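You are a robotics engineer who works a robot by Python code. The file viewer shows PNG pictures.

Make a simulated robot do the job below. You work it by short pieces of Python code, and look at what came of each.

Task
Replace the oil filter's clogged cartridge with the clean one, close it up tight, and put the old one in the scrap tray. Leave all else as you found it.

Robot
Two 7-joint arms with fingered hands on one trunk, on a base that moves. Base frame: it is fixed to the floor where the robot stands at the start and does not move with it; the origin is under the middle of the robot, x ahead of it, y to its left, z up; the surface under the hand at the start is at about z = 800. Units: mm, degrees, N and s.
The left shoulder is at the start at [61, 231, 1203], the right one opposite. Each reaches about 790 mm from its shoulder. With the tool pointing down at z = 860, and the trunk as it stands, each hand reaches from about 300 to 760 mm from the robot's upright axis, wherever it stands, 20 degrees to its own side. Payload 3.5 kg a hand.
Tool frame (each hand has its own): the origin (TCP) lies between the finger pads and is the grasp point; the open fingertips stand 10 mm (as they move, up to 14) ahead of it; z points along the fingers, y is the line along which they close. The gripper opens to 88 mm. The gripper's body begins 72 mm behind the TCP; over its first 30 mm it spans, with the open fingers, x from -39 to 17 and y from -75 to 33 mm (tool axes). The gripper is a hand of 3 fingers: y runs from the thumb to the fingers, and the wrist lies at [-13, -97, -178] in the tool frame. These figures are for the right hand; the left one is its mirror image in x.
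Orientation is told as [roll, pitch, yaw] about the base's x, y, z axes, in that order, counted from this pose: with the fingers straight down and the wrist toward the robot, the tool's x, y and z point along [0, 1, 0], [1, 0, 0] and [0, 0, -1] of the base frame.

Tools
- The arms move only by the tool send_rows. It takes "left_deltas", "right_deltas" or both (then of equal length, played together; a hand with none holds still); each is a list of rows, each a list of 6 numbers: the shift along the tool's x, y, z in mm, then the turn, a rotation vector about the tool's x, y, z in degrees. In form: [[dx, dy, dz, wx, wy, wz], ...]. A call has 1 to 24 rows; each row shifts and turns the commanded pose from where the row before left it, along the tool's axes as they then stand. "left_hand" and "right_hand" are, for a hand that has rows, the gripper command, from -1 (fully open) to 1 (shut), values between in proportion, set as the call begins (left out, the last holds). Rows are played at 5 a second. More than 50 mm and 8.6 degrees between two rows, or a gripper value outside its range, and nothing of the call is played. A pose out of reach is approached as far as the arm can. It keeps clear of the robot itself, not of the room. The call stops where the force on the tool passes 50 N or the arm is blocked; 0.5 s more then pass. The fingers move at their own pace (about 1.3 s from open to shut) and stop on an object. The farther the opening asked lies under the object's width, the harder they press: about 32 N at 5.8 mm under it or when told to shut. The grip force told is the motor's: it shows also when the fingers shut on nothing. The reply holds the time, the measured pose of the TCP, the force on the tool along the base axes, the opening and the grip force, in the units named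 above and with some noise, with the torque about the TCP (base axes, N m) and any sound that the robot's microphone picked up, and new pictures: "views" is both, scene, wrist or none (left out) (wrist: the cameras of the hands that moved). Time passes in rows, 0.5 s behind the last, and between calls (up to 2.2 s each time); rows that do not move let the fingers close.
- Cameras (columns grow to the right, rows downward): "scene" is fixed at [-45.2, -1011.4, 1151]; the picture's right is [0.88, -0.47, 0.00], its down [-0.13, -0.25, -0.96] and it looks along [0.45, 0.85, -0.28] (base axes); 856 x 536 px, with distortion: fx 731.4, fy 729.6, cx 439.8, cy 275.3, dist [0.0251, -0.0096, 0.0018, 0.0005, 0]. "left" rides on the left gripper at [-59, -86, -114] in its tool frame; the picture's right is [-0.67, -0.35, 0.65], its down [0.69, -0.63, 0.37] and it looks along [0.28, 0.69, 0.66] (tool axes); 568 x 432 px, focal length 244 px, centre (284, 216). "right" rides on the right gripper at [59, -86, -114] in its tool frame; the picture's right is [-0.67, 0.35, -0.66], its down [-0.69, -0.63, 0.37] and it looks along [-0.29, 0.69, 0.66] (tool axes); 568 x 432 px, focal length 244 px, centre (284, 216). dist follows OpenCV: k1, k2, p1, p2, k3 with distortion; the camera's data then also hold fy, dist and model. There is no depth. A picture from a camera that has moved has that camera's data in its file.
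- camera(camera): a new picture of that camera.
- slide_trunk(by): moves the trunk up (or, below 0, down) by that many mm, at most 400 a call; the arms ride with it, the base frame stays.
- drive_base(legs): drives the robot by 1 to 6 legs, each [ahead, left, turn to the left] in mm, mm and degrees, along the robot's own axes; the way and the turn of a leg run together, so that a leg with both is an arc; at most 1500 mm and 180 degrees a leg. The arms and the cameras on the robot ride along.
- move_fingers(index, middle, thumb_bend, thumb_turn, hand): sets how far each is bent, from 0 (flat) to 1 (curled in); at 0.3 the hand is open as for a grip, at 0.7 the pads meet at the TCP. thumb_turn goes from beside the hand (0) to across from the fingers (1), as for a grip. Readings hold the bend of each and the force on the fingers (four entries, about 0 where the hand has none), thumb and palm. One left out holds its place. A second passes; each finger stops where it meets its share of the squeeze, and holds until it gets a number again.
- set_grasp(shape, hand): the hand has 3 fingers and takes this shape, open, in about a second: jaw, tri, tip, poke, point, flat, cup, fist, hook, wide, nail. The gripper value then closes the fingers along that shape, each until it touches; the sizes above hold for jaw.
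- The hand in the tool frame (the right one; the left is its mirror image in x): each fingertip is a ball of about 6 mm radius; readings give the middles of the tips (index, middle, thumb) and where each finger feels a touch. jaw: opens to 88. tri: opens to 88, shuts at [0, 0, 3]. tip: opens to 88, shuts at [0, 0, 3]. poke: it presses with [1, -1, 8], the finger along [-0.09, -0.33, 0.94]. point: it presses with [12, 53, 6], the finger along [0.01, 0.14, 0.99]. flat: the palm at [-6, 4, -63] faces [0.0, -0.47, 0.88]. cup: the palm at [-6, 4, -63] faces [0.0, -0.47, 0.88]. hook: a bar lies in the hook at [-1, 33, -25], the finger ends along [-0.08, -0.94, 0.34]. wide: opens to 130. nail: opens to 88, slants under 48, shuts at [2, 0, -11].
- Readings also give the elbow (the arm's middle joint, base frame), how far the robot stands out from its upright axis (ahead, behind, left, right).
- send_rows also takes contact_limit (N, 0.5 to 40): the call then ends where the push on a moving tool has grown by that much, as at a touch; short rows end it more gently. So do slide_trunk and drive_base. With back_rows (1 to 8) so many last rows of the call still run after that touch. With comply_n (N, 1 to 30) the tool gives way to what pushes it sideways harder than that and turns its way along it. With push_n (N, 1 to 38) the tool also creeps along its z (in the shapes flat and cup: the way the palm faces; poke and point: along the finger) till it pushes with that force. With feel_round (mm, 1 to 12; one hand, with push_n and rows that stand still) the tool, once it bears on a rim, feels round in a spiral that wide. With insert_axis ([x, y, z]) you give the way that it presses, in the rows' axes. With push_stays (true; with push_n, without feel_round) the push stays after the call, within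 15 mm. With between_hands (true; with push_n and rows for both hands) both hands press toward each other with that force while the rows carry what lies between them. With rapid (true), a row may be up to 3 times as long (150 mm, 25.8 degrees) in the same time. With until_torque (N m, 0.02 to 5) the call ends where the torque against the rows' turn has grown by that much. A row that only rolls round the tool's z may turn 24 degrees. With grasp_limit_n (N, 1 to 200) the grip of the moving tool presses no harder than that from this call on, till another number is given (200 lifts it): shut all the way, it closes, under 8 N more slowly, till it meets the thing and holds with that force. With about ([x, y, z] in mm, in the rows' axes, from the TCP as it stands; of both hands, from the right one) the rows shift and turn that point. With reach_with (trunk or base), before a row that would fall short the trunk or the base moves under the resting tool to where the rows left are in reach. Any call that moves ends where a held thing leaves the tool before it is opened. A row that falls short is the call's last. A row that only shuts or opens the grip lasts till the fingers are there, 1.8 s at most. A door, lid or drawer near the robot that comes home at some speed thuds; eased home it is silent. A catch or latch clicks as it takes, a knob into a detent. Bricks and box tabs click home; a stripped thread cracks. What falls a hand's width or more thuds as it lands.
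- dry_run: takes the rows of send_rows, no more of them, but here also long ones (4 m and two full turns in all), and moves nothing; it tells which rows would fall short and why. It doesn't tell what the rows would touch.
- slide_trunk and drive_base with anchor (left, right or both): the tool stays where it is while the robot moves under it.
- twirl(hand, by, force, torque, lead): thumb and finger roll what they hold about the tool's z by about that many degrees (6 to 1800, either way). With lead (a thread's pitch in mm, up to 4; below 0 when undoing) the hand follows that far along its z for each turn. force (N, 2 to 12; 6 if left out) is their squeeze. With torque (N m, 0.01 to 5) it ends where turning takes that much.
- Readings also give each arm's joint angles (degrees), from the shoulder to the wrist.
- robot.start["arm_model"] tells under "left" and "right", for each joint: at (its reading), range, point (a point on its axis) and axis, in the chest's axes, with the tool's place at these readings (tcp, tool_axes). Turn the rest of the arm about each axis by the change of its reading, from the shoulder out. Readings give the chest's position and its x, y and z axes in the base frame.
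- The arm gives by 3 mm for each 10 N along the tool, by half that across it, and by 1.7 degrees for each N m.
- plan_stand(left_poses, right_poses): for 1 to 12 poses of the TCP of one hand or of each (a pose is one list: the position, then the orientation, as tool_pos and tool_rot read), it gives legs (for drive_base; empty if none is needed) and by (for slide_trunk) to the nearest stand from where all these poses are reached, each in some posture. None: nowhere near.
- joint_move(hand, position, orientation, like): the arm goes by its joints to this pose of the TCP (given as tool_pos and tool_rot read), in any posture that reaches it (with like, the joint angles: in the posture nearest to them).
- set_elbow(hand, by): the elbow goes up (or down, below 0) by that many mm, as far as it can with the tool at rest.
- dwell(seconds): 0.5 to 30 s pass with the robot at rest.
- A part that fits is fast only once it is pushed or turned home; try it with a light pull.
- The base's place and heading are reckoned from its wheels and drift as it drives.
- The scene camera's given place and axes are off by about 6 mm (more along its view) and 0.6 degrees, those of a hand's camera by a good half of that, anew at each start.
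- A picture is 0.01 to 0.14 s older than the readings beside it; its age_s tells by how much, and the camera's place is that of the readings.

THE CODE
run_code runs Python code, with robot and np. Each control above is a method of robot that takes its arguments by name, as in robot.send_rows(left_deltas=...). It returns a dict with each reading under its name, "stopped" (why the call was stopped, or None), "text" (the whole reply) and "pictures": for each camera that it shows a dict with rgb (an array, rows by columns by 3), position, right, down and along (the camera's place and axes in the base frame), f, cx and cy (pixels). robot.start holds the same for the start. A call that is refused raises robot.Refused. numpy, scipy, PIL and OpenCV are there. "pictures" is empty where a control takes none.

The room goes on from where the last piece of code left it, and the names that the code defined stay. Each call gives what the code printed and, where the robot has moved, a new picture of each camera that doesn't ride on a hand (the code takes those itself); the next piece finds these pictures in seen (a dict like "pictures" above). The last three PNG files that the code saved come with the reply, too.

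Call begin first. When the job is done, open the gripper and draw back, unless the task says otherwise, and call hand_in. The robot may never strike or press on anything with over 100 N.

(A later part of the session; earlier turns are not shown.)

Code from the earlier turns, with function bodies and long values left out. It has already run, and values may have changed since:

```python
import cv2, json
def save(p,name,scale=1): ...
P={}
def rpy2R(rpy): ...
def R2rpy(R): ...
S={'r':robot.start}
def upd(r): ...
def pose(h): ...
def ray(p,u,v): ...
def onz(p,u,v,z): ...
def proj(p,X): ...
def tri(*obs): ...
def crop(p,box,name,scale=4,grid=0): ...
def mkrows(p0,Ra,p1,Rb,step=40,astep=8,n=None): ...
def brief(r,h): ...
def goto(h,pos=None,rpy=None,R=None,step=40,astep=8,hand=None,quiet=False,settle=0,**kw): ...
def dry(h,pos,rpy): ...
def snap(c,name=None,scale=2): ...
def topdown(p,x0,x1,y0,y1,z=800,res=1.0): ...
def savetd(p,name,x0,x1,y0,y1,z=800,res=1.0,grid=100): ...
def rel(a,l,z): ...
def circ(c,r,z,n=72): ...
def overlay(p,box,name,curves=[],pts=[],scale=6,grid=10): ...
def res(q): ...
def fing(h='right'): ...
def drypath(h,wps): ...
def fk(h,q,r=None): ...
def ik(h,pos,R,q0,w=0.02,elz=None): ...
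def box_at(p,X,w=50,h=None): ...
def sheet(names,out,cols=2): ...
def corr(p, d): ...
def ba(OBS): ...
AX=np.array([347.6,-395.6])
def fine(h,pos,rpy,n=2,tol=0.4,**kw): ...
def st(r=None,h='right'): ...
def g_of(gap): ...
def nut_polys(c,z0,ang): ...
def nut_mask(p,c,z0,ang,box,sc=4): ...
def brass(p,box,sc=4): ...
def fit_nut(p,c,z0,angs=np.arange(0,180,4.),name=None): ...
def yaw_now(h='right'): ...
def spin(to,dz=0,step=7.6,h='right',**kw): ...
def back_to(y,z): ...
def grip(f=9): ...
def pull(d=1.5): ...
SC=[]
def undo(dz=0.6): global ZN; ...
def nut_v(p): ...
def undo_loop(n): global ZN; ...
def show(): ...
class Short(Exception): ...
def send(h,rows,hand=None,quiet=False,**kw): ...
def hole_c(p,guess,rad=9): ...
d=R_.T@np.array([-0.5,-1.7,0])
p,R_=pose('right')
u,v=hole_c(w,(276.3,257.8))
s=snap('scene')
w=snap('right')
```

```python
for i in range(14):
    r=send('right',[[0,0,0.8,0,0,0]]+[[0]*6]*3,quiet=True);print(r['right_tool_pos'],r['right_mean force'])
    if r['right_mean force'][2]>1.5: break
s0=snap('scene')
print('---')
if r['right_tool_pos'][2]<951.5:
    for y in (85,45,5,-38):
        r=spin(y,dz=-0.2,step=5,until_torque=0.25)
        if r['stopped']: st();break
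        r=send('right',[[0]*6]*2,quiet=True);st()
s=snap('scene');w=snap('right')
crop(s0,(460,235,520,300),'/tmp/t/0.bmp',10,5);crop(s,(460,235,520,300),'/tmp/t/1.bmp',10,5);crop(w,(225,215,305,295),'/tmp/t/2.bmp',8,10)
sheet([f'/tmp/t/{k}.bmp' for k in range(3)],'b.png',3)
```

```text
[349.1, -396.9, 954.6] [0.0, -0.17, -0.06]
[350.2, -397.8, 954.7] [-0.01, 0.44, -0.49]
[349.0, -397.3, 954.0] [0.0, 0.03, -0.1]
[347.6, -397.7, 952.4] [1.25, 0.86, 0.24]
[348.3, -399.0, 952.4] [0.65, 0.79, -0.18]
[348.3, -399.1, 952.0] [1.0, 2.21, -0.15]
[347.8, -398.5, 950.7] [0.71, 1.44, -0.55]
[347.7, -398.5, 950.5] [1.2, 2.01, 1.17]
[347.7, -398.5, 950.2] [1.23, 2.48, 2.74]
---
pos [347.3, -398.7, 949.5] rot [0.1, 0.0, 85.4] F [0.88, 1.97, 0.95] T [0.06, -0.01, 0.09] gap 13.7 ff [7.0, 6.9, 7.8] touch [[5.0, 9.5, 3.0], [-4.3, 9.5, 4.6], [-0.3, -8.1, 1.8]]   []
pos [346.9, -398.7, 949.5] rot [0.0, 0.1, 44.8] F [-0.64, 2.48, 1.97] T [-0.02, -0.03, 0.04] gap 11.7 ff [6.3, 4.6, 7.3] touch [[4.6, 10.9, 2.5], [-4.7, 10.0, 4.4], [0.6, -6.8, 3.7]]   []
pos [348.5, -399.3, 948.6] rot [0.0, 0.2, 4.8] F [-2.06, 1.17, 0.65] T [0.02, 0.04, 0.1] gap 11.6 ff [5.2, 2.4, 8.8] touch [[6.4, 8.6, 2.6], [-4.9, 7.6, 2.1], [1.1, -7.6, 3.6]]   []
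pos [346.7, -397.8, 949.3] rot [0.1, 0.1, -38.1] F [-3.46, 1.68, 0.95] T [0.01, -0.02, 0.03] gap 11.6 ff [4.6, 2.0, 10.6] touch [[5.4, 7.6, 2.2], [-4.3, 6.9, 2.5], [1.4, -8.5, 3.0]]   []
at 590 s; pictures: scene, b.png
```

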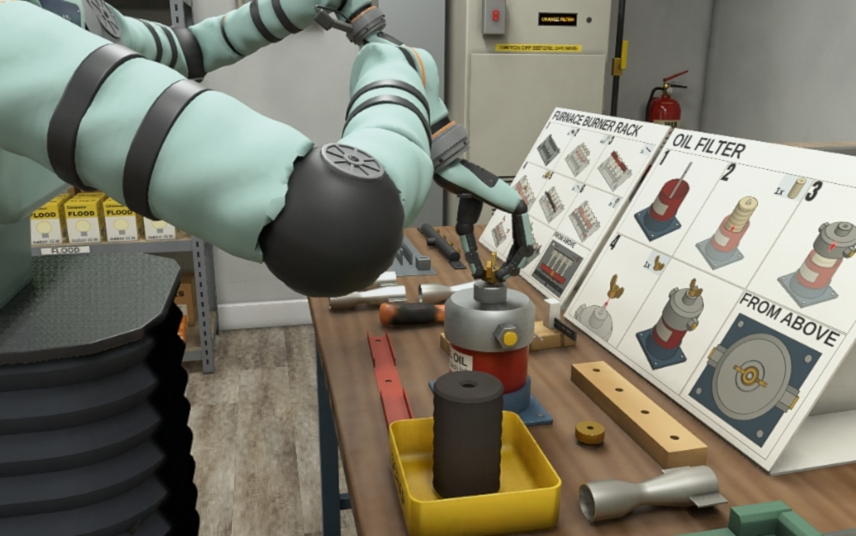

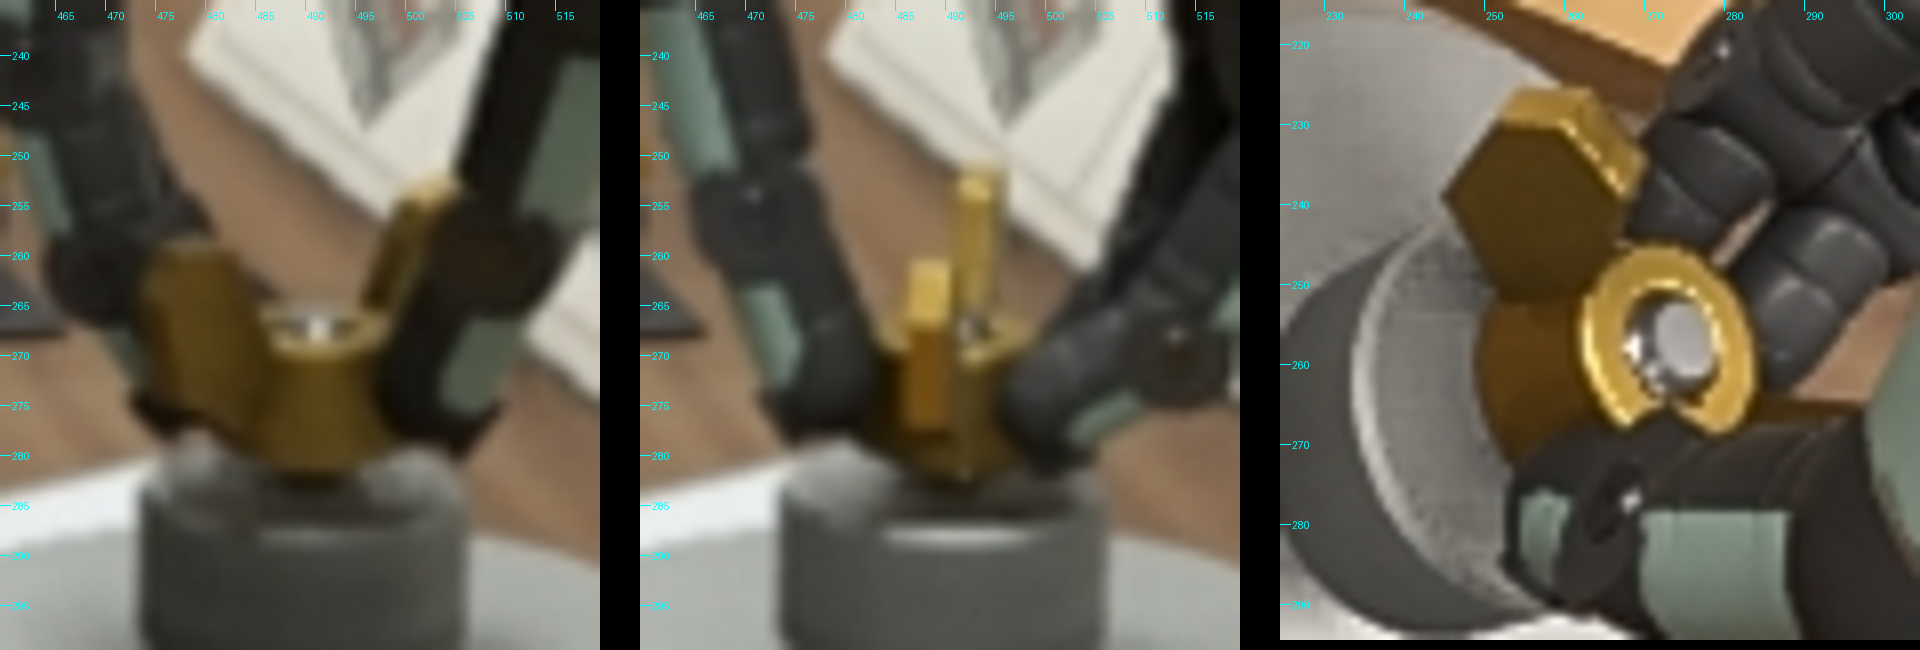

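```python
RISE=4.6;TS=[]
def doup(n,tq=0.25):
    global RISE
    for i in range(n):
        z=max(946.2,945.2+RISE)
        back_to(139,z)
        p=snap('right');s=snap('scene');TS.append(s)
        a=fit_nut(p,AX,935+RISE);off=((a-90)-139+90)%180-90
        print(len(TS),'wings',a,'off',off,'z',round(z,1),'nut_v',nut_v(s))
        if abs(off)>34: return 'wings'
        grip()
        if RISE>2: send('right',[[0,0,0.4,0,0,0]],quiet=True)
        r=spin(-40,dz=-0.63,step=7.5,until_torque=tq);st()
        if r['stopped']: return 'stop'
        RISE-=0.63
print(doup(4))
def show2():
    s=snap('scene');w=snap('right')
    for k,p in enumerate(TS[-4:]+[s]): crop(p,(460,235,520,300),f'/tmp/t/{k}.bmp',9,5)
    crop(w,(225,215,305,295),'/tmp/t/5.bmp',6.7,10)
    sheet([f'/tmp/t/{k}.bmp' for k in range(6)],'b.png',3)
show2();print(S['r']['right_joint angles'])
```

```text
1 wings 51.0 off 2.0 z 949.8 nut_v 269.96
pos [349.0, -395.8, 951.6] rot [0.2, -0.5, -40.1] F [1.2, -2.3, 0.7] T [-0.02, 0.0, 0.03] gap 13.7 ff [5.5, 6.2, 6.7] touch [[5.3, 8.3, 2.8], [-6.6, 7.5, 4.3], [0.4, -9.4, 1.4]]   []
2 wings 74.0 off 25.0 z 949.2 nut_v 255.25
pos [348.0, -395.5, 949.9] rot [0.0, -0.2, -39.9] F [5.3, 2.1, -0.1] T [0.01, -0.04, 0.08] gap 13.4 ff [7.6, 6.1, 6.6] touch [[5.1, 7.0, 2.9], [-5.8, 7.9, 4.6], [1.1, -8.6, 2.0]]   []
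3 wings 79.0 off 30.0 z 948.5 nut_v 255.5
pos [347.1, -396.2, 947.5] rot [-0.1, -0.1, -39.9] F [3.5, 0.6, -0.7] T [-0.01, 0.0, 0.04] gap 10.5 ff [6.5, 6.3, 7.6] touch [[5.2, 8.9, 3.7], [-6.2, 7.5, 4.4], [1.2, -9.2, 2.2]]   []
4 wings 76.0 off 27.0 z 947.9 nut_v 256.0
pos [347.9, -396.0, 946.7] rot [-0.3, -0.2, -40.0] F [-0.4, -0.7, 0.8] T [-0.01, -0.04, 0.05] gap 11.3 ff [4.9, 6.8, 8.7] touch [[3.9, 9.1, 2.7], [-7.0, 7.8, 3.7], [0.4, -9.8, 1.7]]   []
None
[68.9, 36.6, -60.6, 109.0, 87.3, -136.3, 149.3]
at 649 s; pictures: scene, b.png
```

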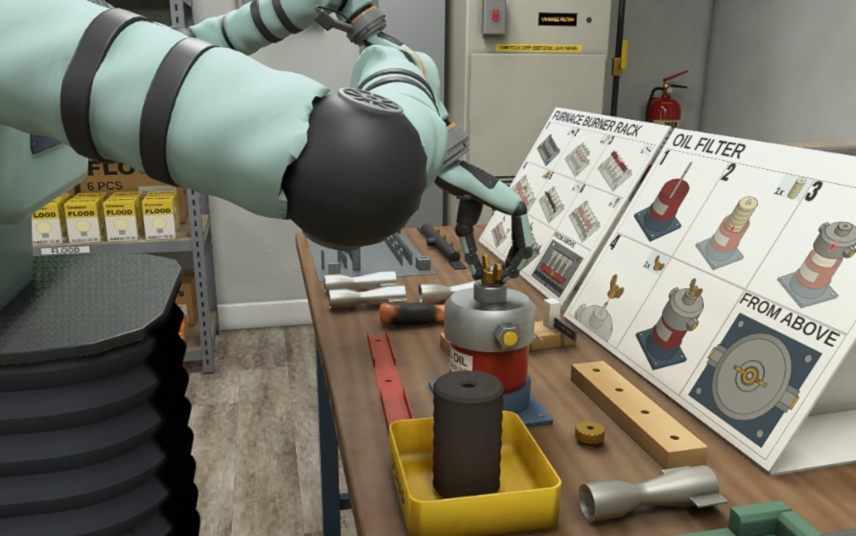

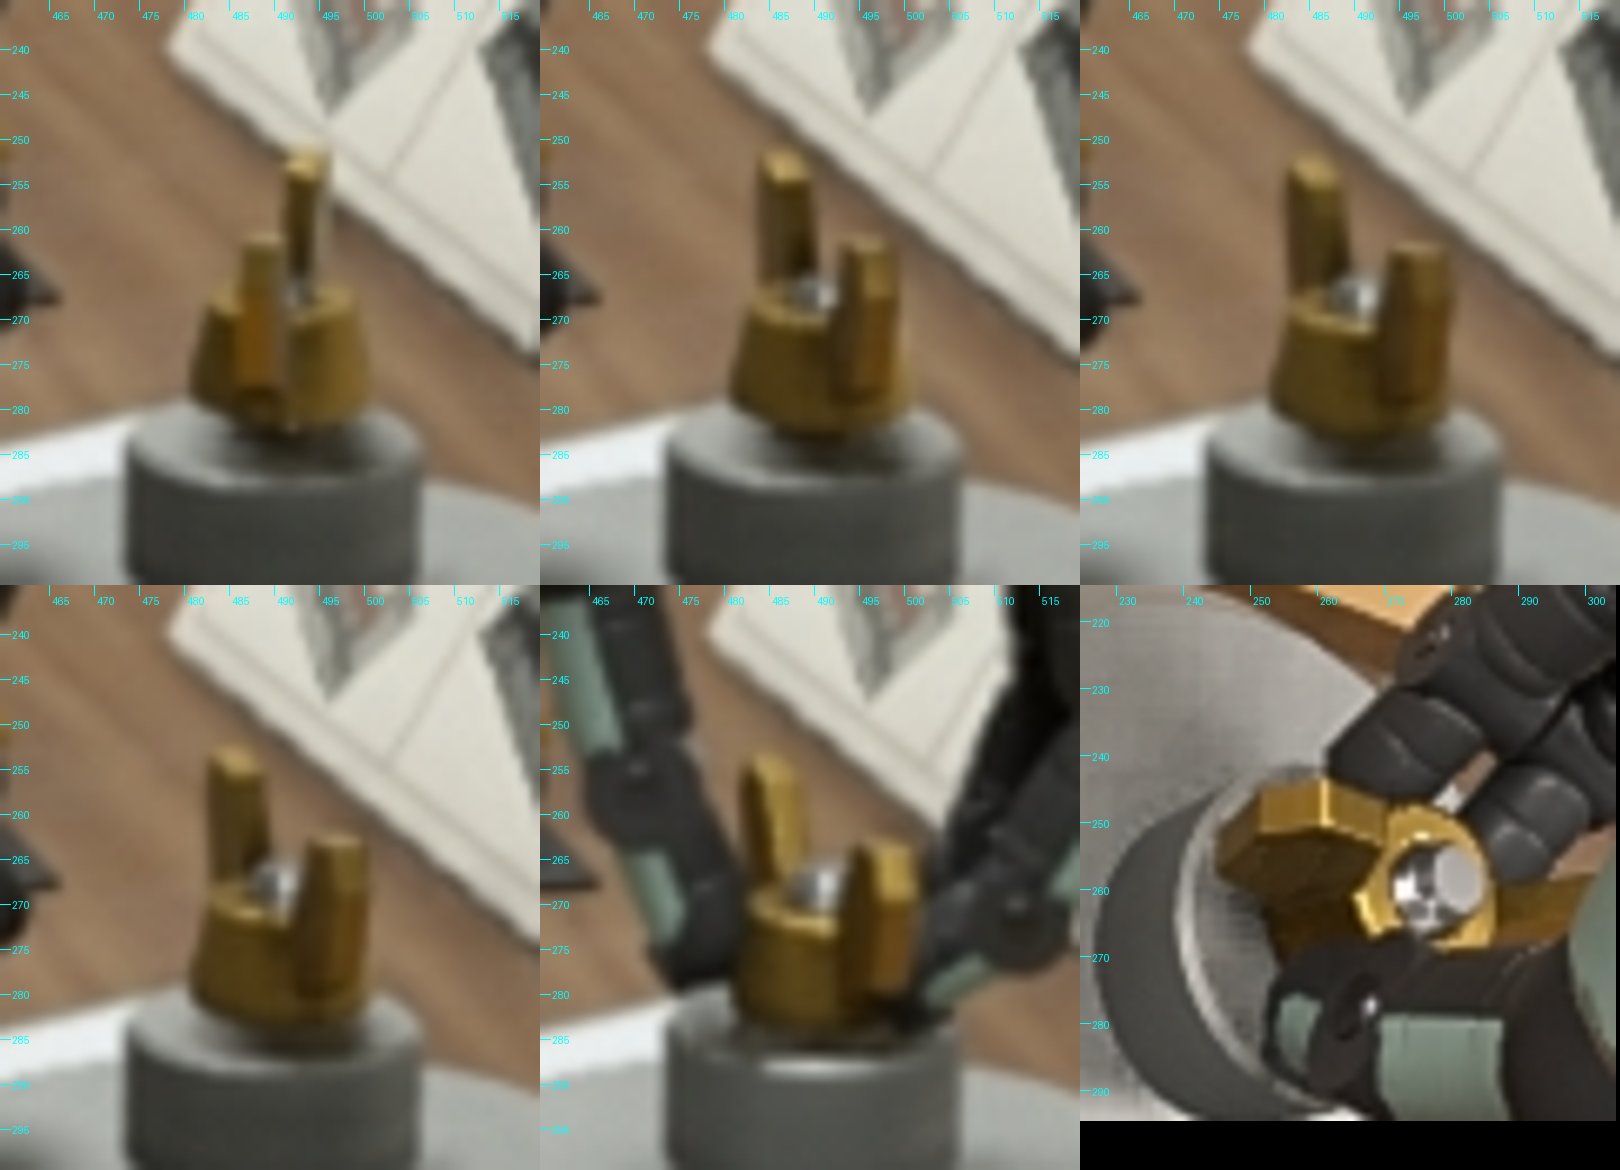

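```python
print(doup(3));show2();print(S['r']['right_joint angles'],RISE)
```

```text
5 wings 77.0 off 28.0 z 947.3 nut_v 256.5
pos [347.7, -395.7, 946.3] rot [0.4, -0.6, -40.0] F [2.5, -1.5, -0.7] T [-0.03, 0.0, -0.01] gap 9.6 ff [5.8, 9.1, 6.9] touch [[5.0, 8.7, 3.7], [-6.6, 8.1, 4.9], [0.6, -9.8, 2.4]]   []
6 wings 78.0 off 29.0 z 946.7 nut_v 257.38
pos [349.3, -394.6, 944.7] rot [0.4, -0.6, -40.5] F [2.8, -1.4, 0.9] T [0.01, -0.02, 0.0] gap 13.9 ff [4.3, 7.3, 5.7] touch [[4.9, 8.3, 3.6], [-6.1, 8.4, 4.1], [-0.3, -9.2, 1.8]]   []
7 wings 80.0 off 31.0 z 946.2 nut_v 257.62
pos [348.0, -396.1, 946.0] rot [0.3, -0.5, -40.4] F [1.9, -1.2, -0.2] T [-0.04, -0.01, 0.05] gap 11.3 ff [6.2, 7.8, 7.6] touch [[5.2, 8.3, 3.9], [-4.7, 7.9, 4.4], [1.1, -9.4, 1.7]]   []
None
[71.7, 38.4, -64.8, 109.5, 86.5, -131.5, 149.9] 0.19000000000000017
at 692 s; pictures: scene, b.png
```

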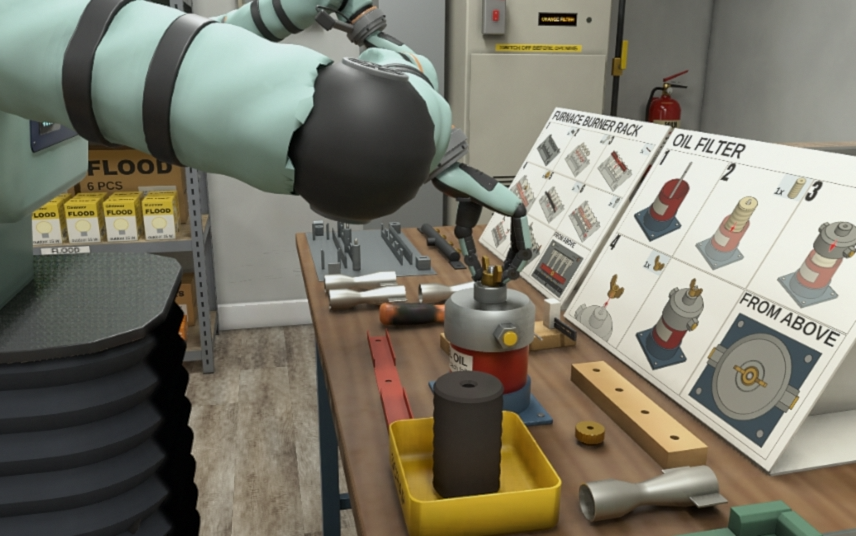

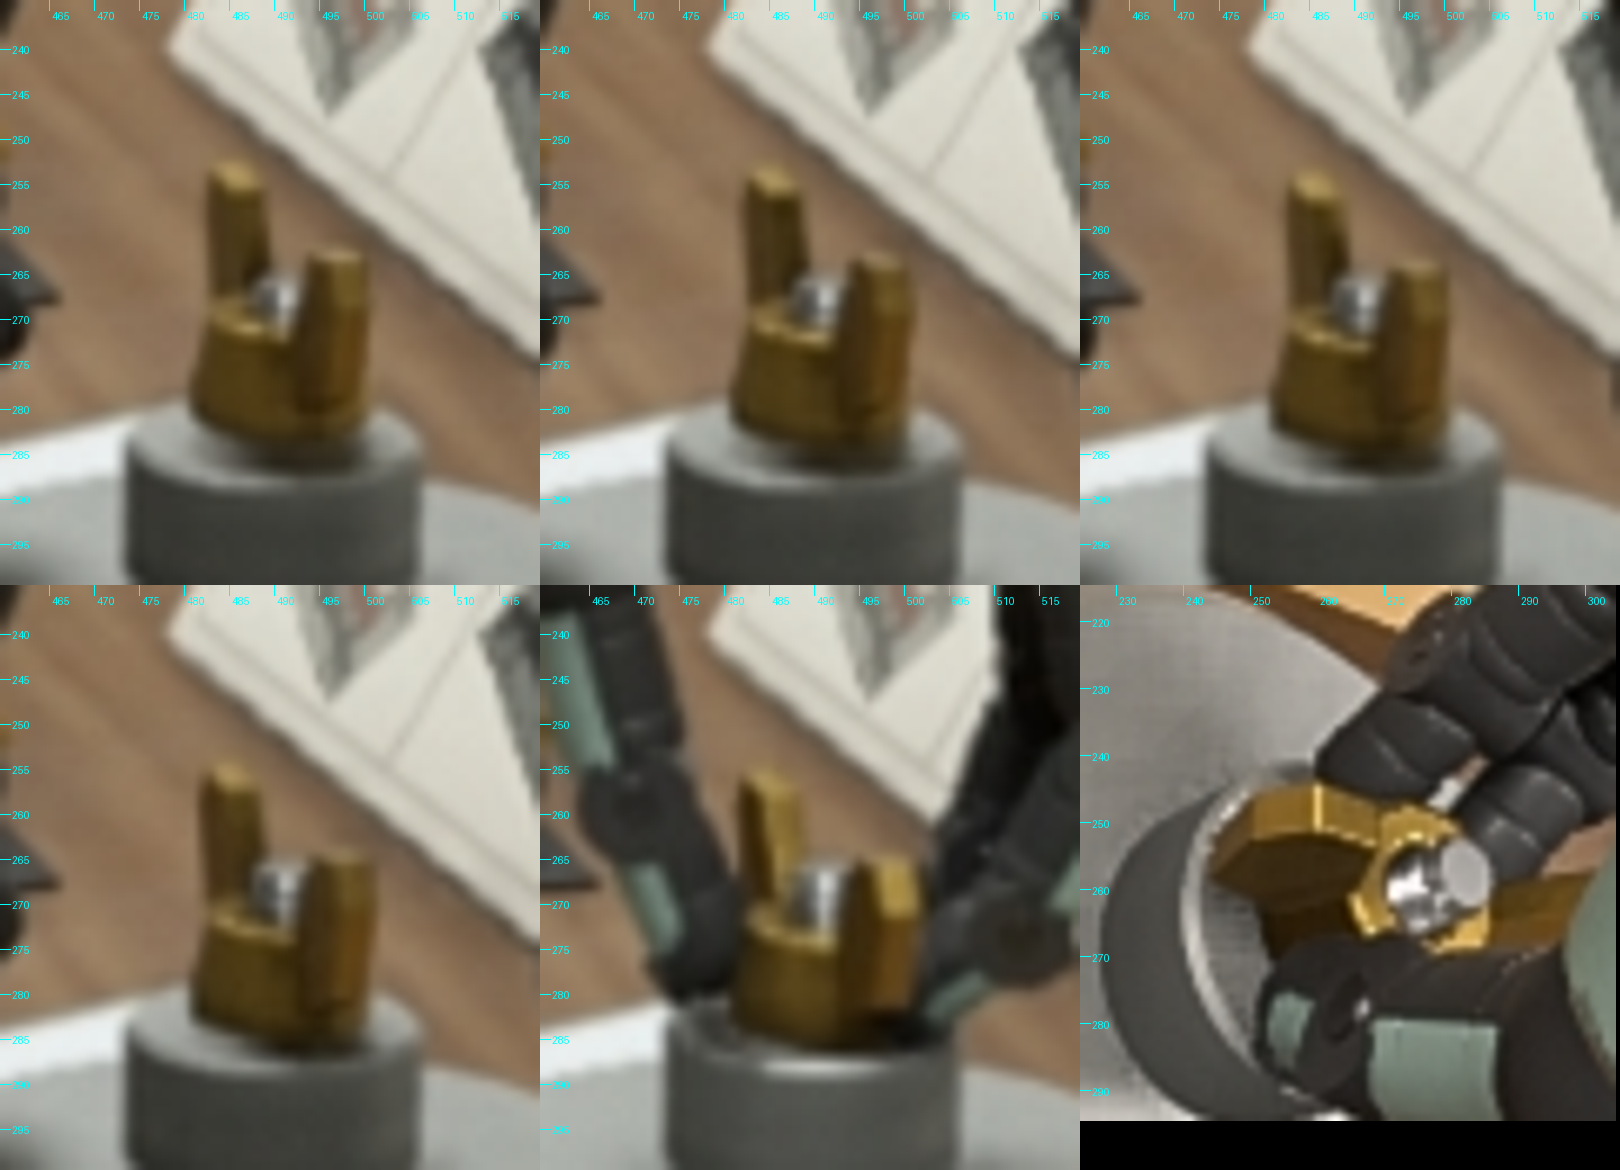

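```python
back_to(139,946.6)
p=snap('right');s=snap('scene');TS.append(s);a=fit_nut(p,AX,935.2);print('wings',a,nut_v(s))
grip(10);st()
for i in range(17):
    r=send('right',[[0,0,0,0,0,3.3]]*3+[[0]*6]*2,quiet=True,until_torque=0.25)
    print(r['right_tool_rot'][2],r['right_tool_pos'],'F',r.get('right_mean force'),'T',r['right_wrist_torque'],[r['right_finger forces'][i] for i in (0,1,4)],r['stopped'],[k for k in r if 'sound' in k or 'heard' in k])
    if r['stopped'] or r['right_wrist_torque'][2]>0.2: break
show2()
```

```text
wings 80.0 258.25
pos [346.6, -395.9, 946.1] rot [0.0, 0.1, 139.0] F [0.0, 0.05, 0.37] T [-0.01, -0.01, -0.02] gap 12.5 ff [2.7, 4.0, 6.1] touch [[3.6, 8.5, 3.3], [-4.8, 8.2, 3.2], [0.4, -9.6, 2.0]]   []
129.3 [346.6, -396.1, 945.8] F [0.2, -0.91, 1.44] T [-0.01, -0.01, 0.06] [3.5, 4.3, 8.4] None []
119.3 [346.7, -395.9, 945.8] F [-0.12, -0.73, 0.38] T [0.01, 0.0, -0.01] [3.2, 4.2, 6.8] None []
109.6 [346.6, -395.9, 945.9] F [-0.58, -0.46, 0.27] T [0.0, 0.01, 0.07] [4.2, 4.8, 8.0] None []
99.9 [348.3, -396.9, 946.0] F [-0.2, -0.33, 1.12] T [0.04, -0.02, 0.05] [5.5, 6.1, 8.9] None []
89.5 [348.4, -397.0, 946.1] F [-1.76, 0.83, 0.55] T [0.03, 0.01, 0.04] [5.2, 5.8, 8.0] None []
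79.5 [348.1, -396.8, 945.9] F [-1.37, 0.54, -0.05] T [0.0, -0.04, 0.05] [4.2, 5.3, 8.4] None []
69.6 [347.8, -396.6, 946.2] F [-1.02, 0.49, 0.14] T [0.05, 0.0, 0.06] [6.7, 6.3, 8.4] None []
59.8 [347.6, -394.9, 946.4] F [-2.82, 1.36, -0.22] T [-0.01, 0.02, 0.09] [5.1, 6.0, 8.7] None []
50.1 [347.5, -395.1, 946.4] F [-1.5, 2.8, 0.23] T [0.01, -0.02, 0.06] [6.7, 6.1, 8.1] None []
40.3 [347.5, -394.9, 946.5] F [-1.68, 3.56, 0.09] T [0.04, 0.04, 0.09] [7.0, 6.1, 8.2] None []
30.5 [347.4, -394.5, 946.5] F [-2.45, 4.23, -0.27] T [0.07, -0.04, 0.11] [7.3, 6.4, 8.6] None []
20.1 [346.7, -394.9, 945.5] F [-1.66, 4.97, 0.57] T [0.04, -0.02, 0.12] [5.5, 7.5, 7.3] None []
10.6 [346.9, -393.1, 945.5] F [-0.99, 7.59, -0.17] T [0.03, 0.0, 0.14] [5.4, 9.0, 8.8] None []
0.7 [347.5, -394.1, 947.0] F [1.63, 9.49, 0.23] T [0.06, 0.01, 0.15] [4.5, 10.3, 7.9] None []
-8.9 [347.7, -394.1, 946.7] F [4.06, 11.04, 0.01] T [0.01, -0.04, 0.2] [3.9, 13.1, 7.9] None []
-19.1 [348.8, -392.4, 945.9] F [6.23, 10.18, 0.33] T [0.04, -0.03, 0.29] [3.2, 14.5, 8.3] None []
at 721 s; pictures: scene, b.png
```

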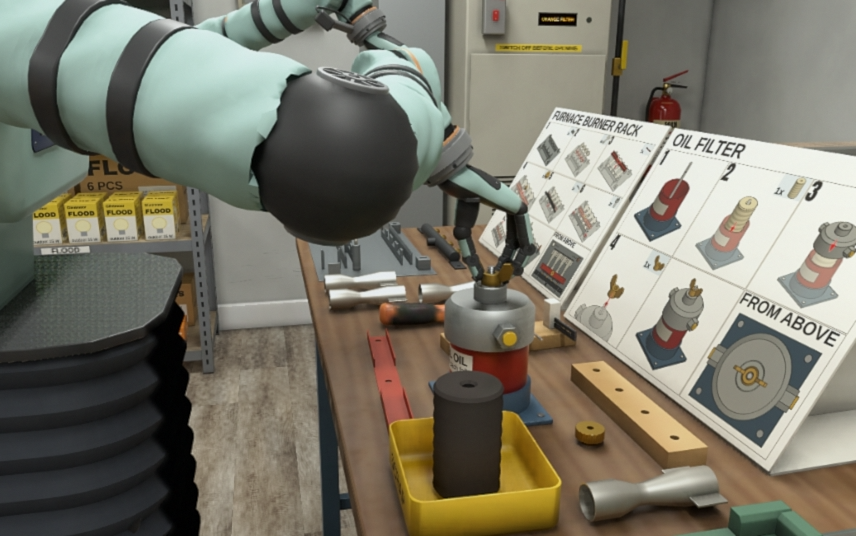

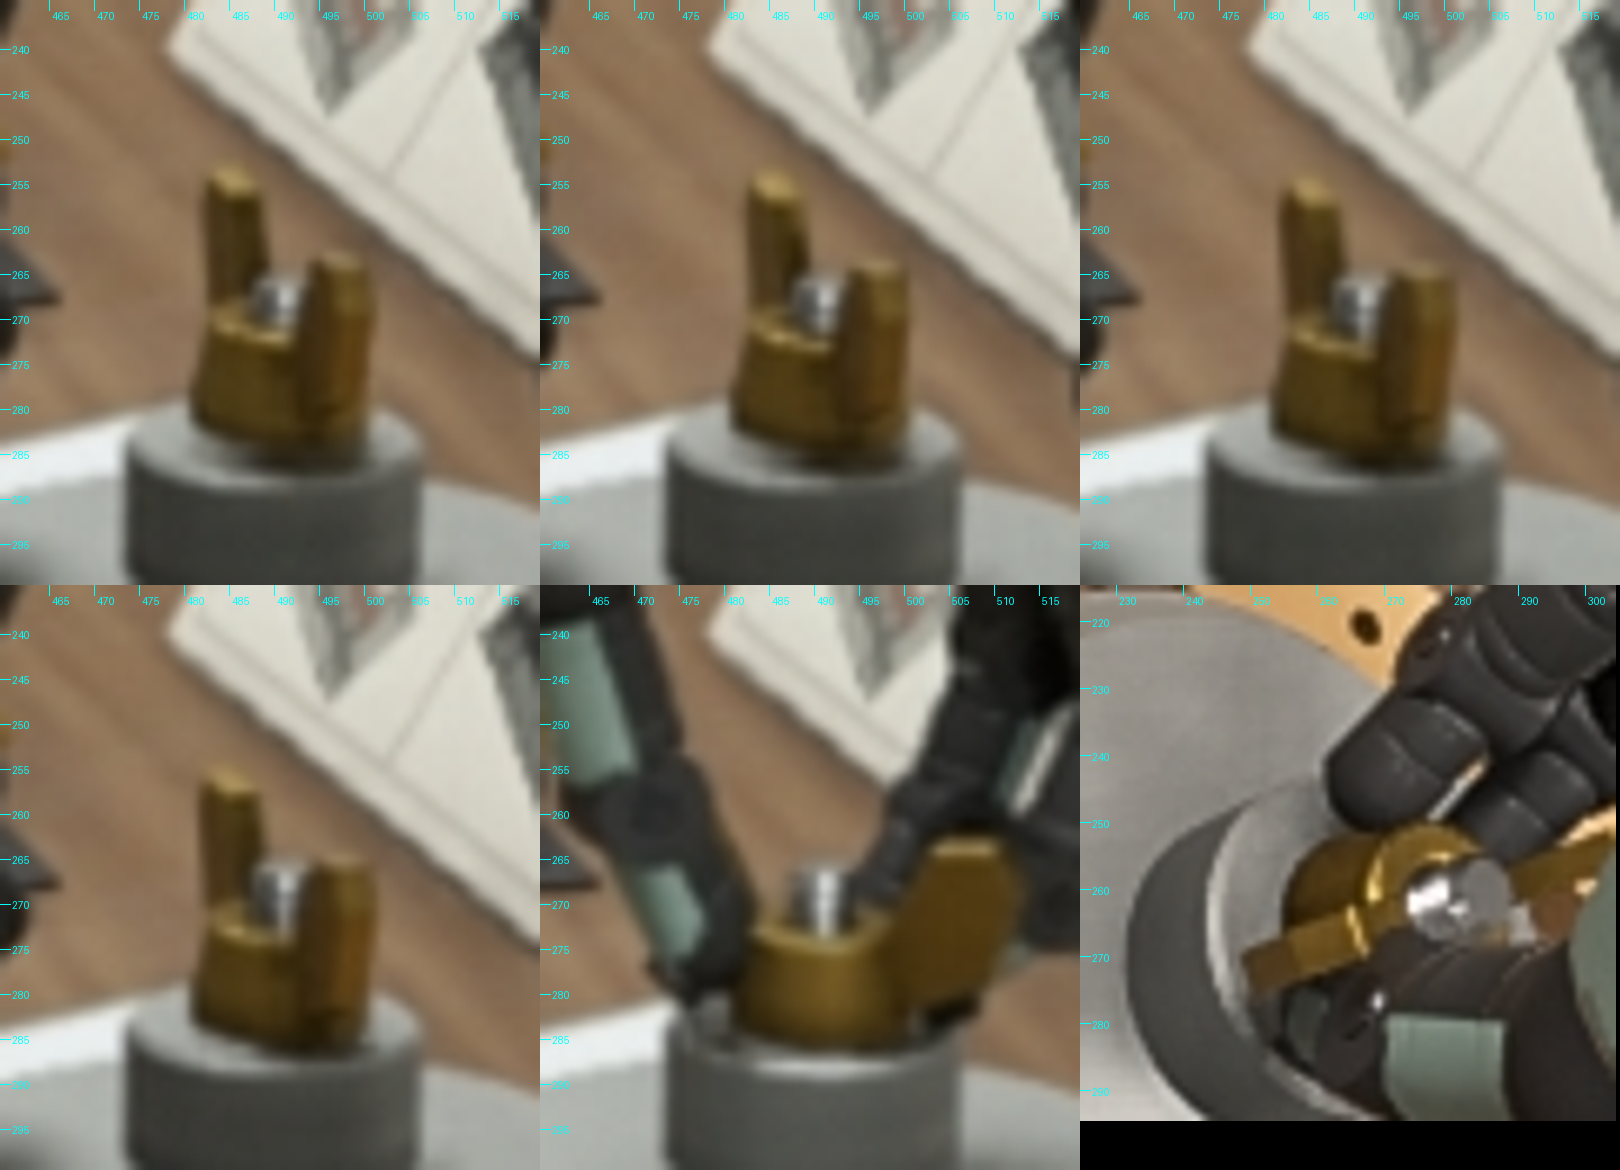

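```python
spin(5,step=5);st()
send('right',[[0]*6]*2,hand=g_of(60),quiet=True)
spin(35,step=10)
fine('right',np.array([*AX,947]),[0,0,35],tol=0.6);st()
p=snap('right');s=snap('scene');TS.append(s);a=fit_nut(p,AX,935,name='a.png');print('wings',a)
crop(s,(440,240,545,360),'/tmp/t/0.bmp',7,10);crop(P['scene'],(440,240,545,360),'/tmp/t/1.bmp',7,10)
sheet([f'/tmp/t/{k}.bmp' for k in range(2)],'b.png',2)
```

```text
pos [347.1, -395.0, 946.1] rot [0.1, -0.2, 4.5] F [1.9, 3.9, 0.2] T [-0.03, -0.03, -0.04] gap 13.2 ff [2.9, 8.4, 8.7] touch [[5.3, 9.1, 3.8], [-4.8, 9.4, 6.7], [1.8, -8.5, 2.5]]   []
pos [348.6, -395.0, 948.7] rot [0.0, 0.2, 35.0] F [0.8, 0.2, 0.1] T [0.01, 0.01, -0.02] gap 60.8 ff [0.0, 0.0, 0.0] touch None   []
wings 126.0
at 727 s; pictures: scene, a.png, b.png
```

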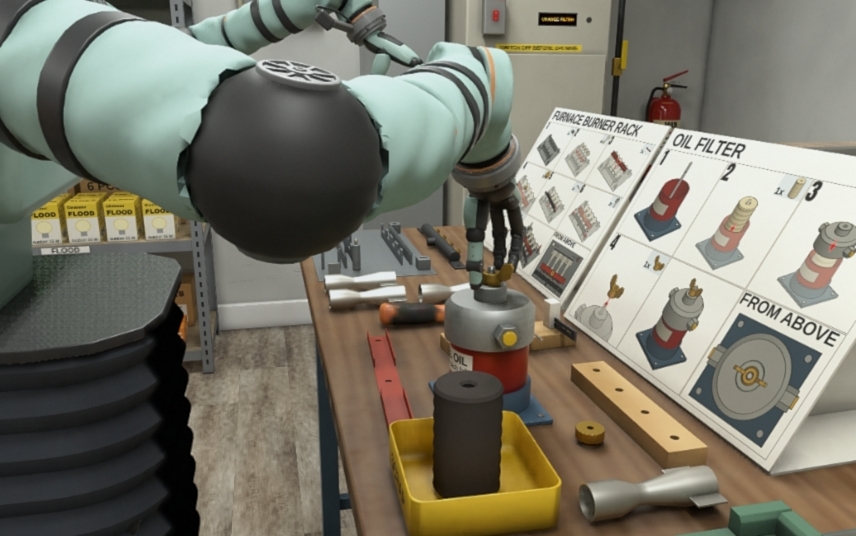

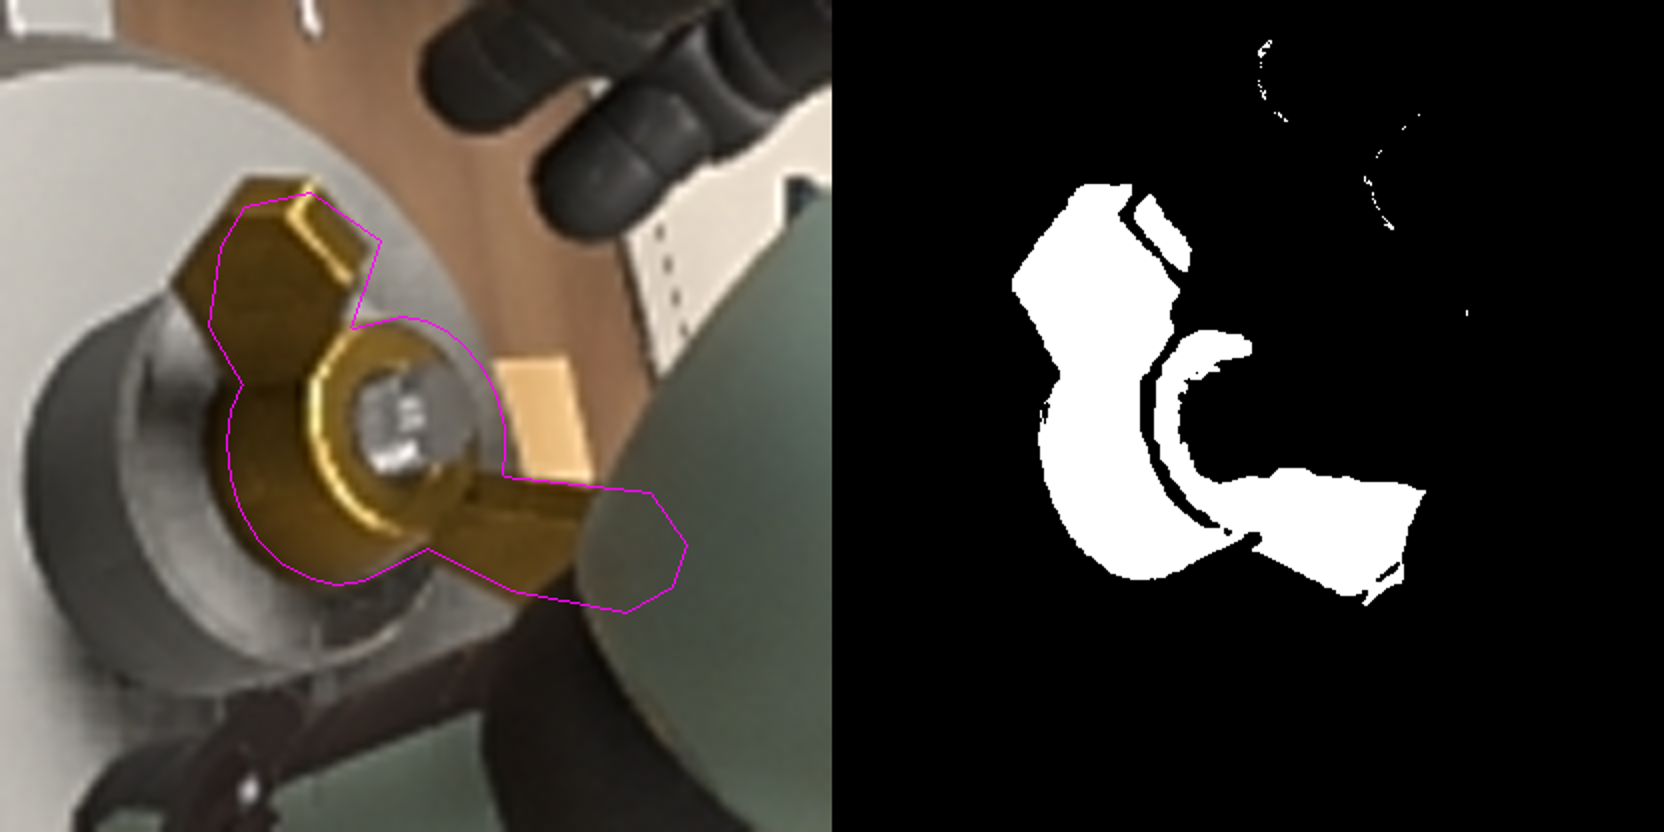

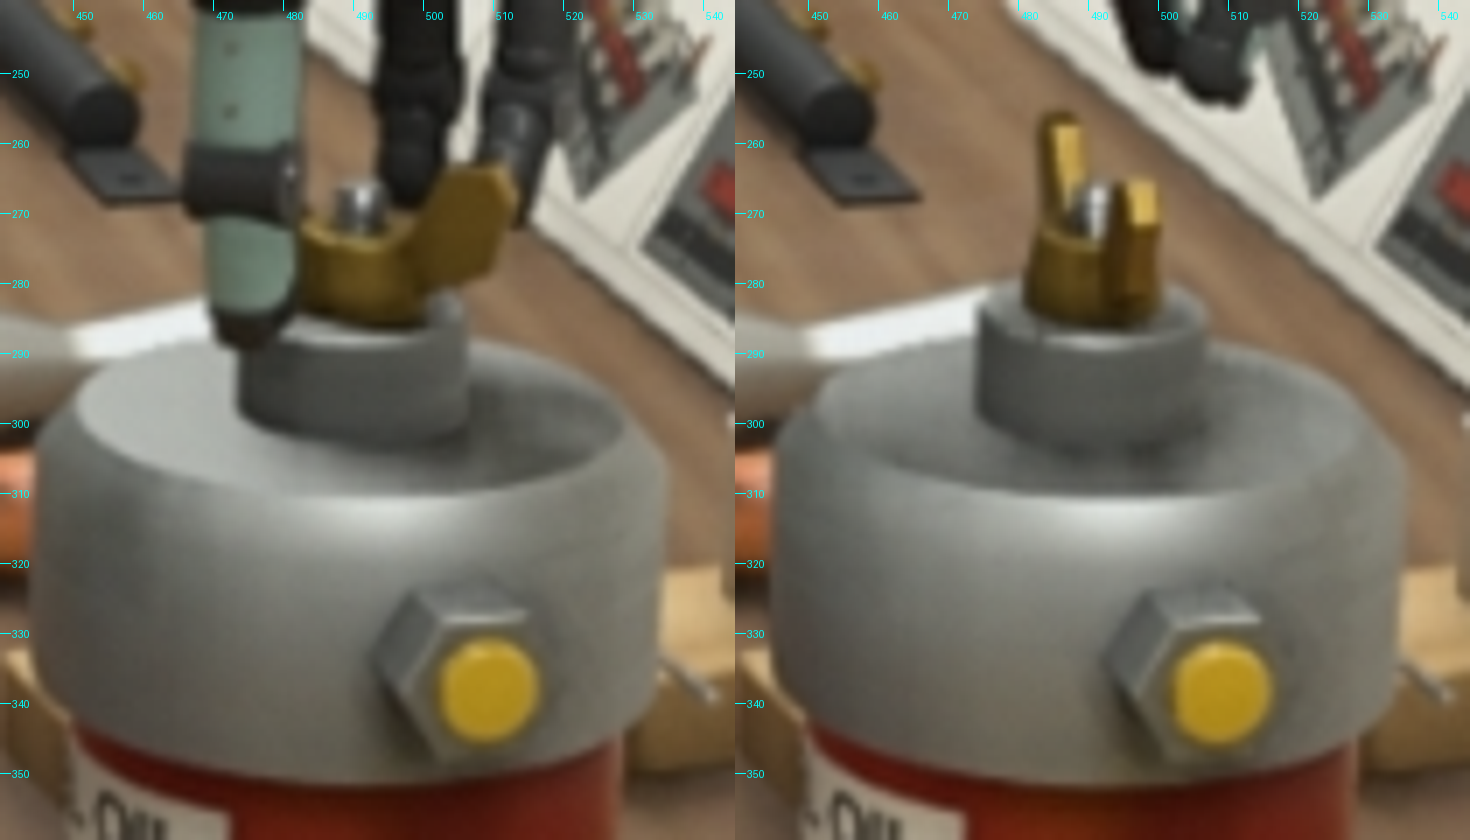

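```python
A0=a
fine('right',np.array([*AX,946.5]),[0,0,22],tol=0.6)
grip(16);st()
SS=[]
for i in range(12):
    r=send('right',[[0,0,0,0,0,2.5]]*2+[[0]*6]*2,quiet=True,until_torque=0.3)
    w=snap('right');s=snap('scene');SS.append(s)
    print(r['right_tool_rot'][2],r['right_tool_pos'],'F',r.get('right_mean force'),'T',r['right_wrist_torque'],[r['right_finger forces'][i] for i in (0,1,4)],'wings',fit_nut(w,AX,935,angs=np.arange(70,140,4.)),r['stopped'],[l for l in r['text'].split('\n') if any(x in l for x in ('sound','heard','crack','click'))])
    if r['stopped'] or r['right_wrist_torque'][2]>0.42 or np.hypot(*r['right_mean force'][:2])>18: break
idx=np.linspace(0,len(SS)-1,6).round().astype(int)
for k,i in enumerate(idx): crop(SS[i],(460,240,525,300),f'/tmp/t/{k}.bmp',9,5)
sheet([f'/tmp/t/{k}.bmp' for k in range(6)],'b.png',3)
```

```text
pos [346.4, -394.4, 945.0] rot [-0.1, -0.1, 21.9] F [0.67, -0.14, 0.05] T [-0.03, 0.02, 0.02] gap 11.4 ff [5.3, 7.2, 10.8] touch [[5.3, 6.5, 2.6], [-6.1, 8.5, 3.3], [-0.9, -8.0, 2.6]]   []
17.1 [346.6, -394.9, 945.2] F [-0.15, -0.1, -0.19] T [-0.04, 0.01, 0.02] [6.4, 8.0, 11.7] wings 124.0 None []
12.1 [346.7, -394.7, 945.2] F [-1.26, 0.92, 0.32] T [0.01, -0.03, 0.04] [9.2, 8.4, 15.1] wings 123.0 None []
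7.5 [348.0, -394.4, 944.7] F [0.34, 0.7, 0.13] T [-0.01, 0.01, 0.06] [8.5, 10.2, 14.6] wings 123.0 None []
2.5 [348.1, -394.2, 944.7] F [-2.23, 0.83, 0.13] T [0.02, -0.01, 0.18] [9.1, 8.8, 16.0] wings 121.0 None []
-2.6 [348.2, -394.2, 944.8] F [-2.42, 0.51, 0.23] T [-0.02, 0.0, 0.19] [11.4, 9.4, 17.7] wings 125.0 None []
-7.4 [347.8, -392.9, 946.4] F [-0.34, 3.01, -0.18] T [-0.01, 0.01, 0.24] [8.0, 10.0, 15.6] wings 137.0 None []
-12.4 [347.9, -392.4, 946.4] F [0.78, 5.41, -0.16] T [0.04, -0.02, 0.23] [8.0, 11.9, 15.8] wings 124.0 None []
-17.1 [348.1, -392.4, 945.5] F [1.84, 6.26, 0.13] T [-0.01, 0.0, 0.29] [7.6, 13.8, 16.6] wings 122.0 None []
-22.2 [348.5, -392.2, 945.6] F [2.73, 8.77, 0.4] T [0.02, 0.03, 0.28] [4.9, 15.4, 15.1] wings 121.0 None []
-27.5 [348.3, -393.4, 946.2] F [2.89, 6.69, 0.12] T [-0.1, -0.01, 0.14] [16.1, 17.5, 15.9] wings 115.0 None []
-32.2 [350.8, -390.5, 944.5] F [3.81, 4.12, 0.16] T [0.05, 0.01, 0.36] [2.0, 19.0, 15.8] wings 103.0 None []
-37.5 [349.5, -393.1, 945.8] F [4.07, 5.78, -0.06] T [-0.08, -0.03, 0.28] [13.7, 16.8, 16.0] wings 108.0 None []
at 744 s; pictures: scene, b.png
```

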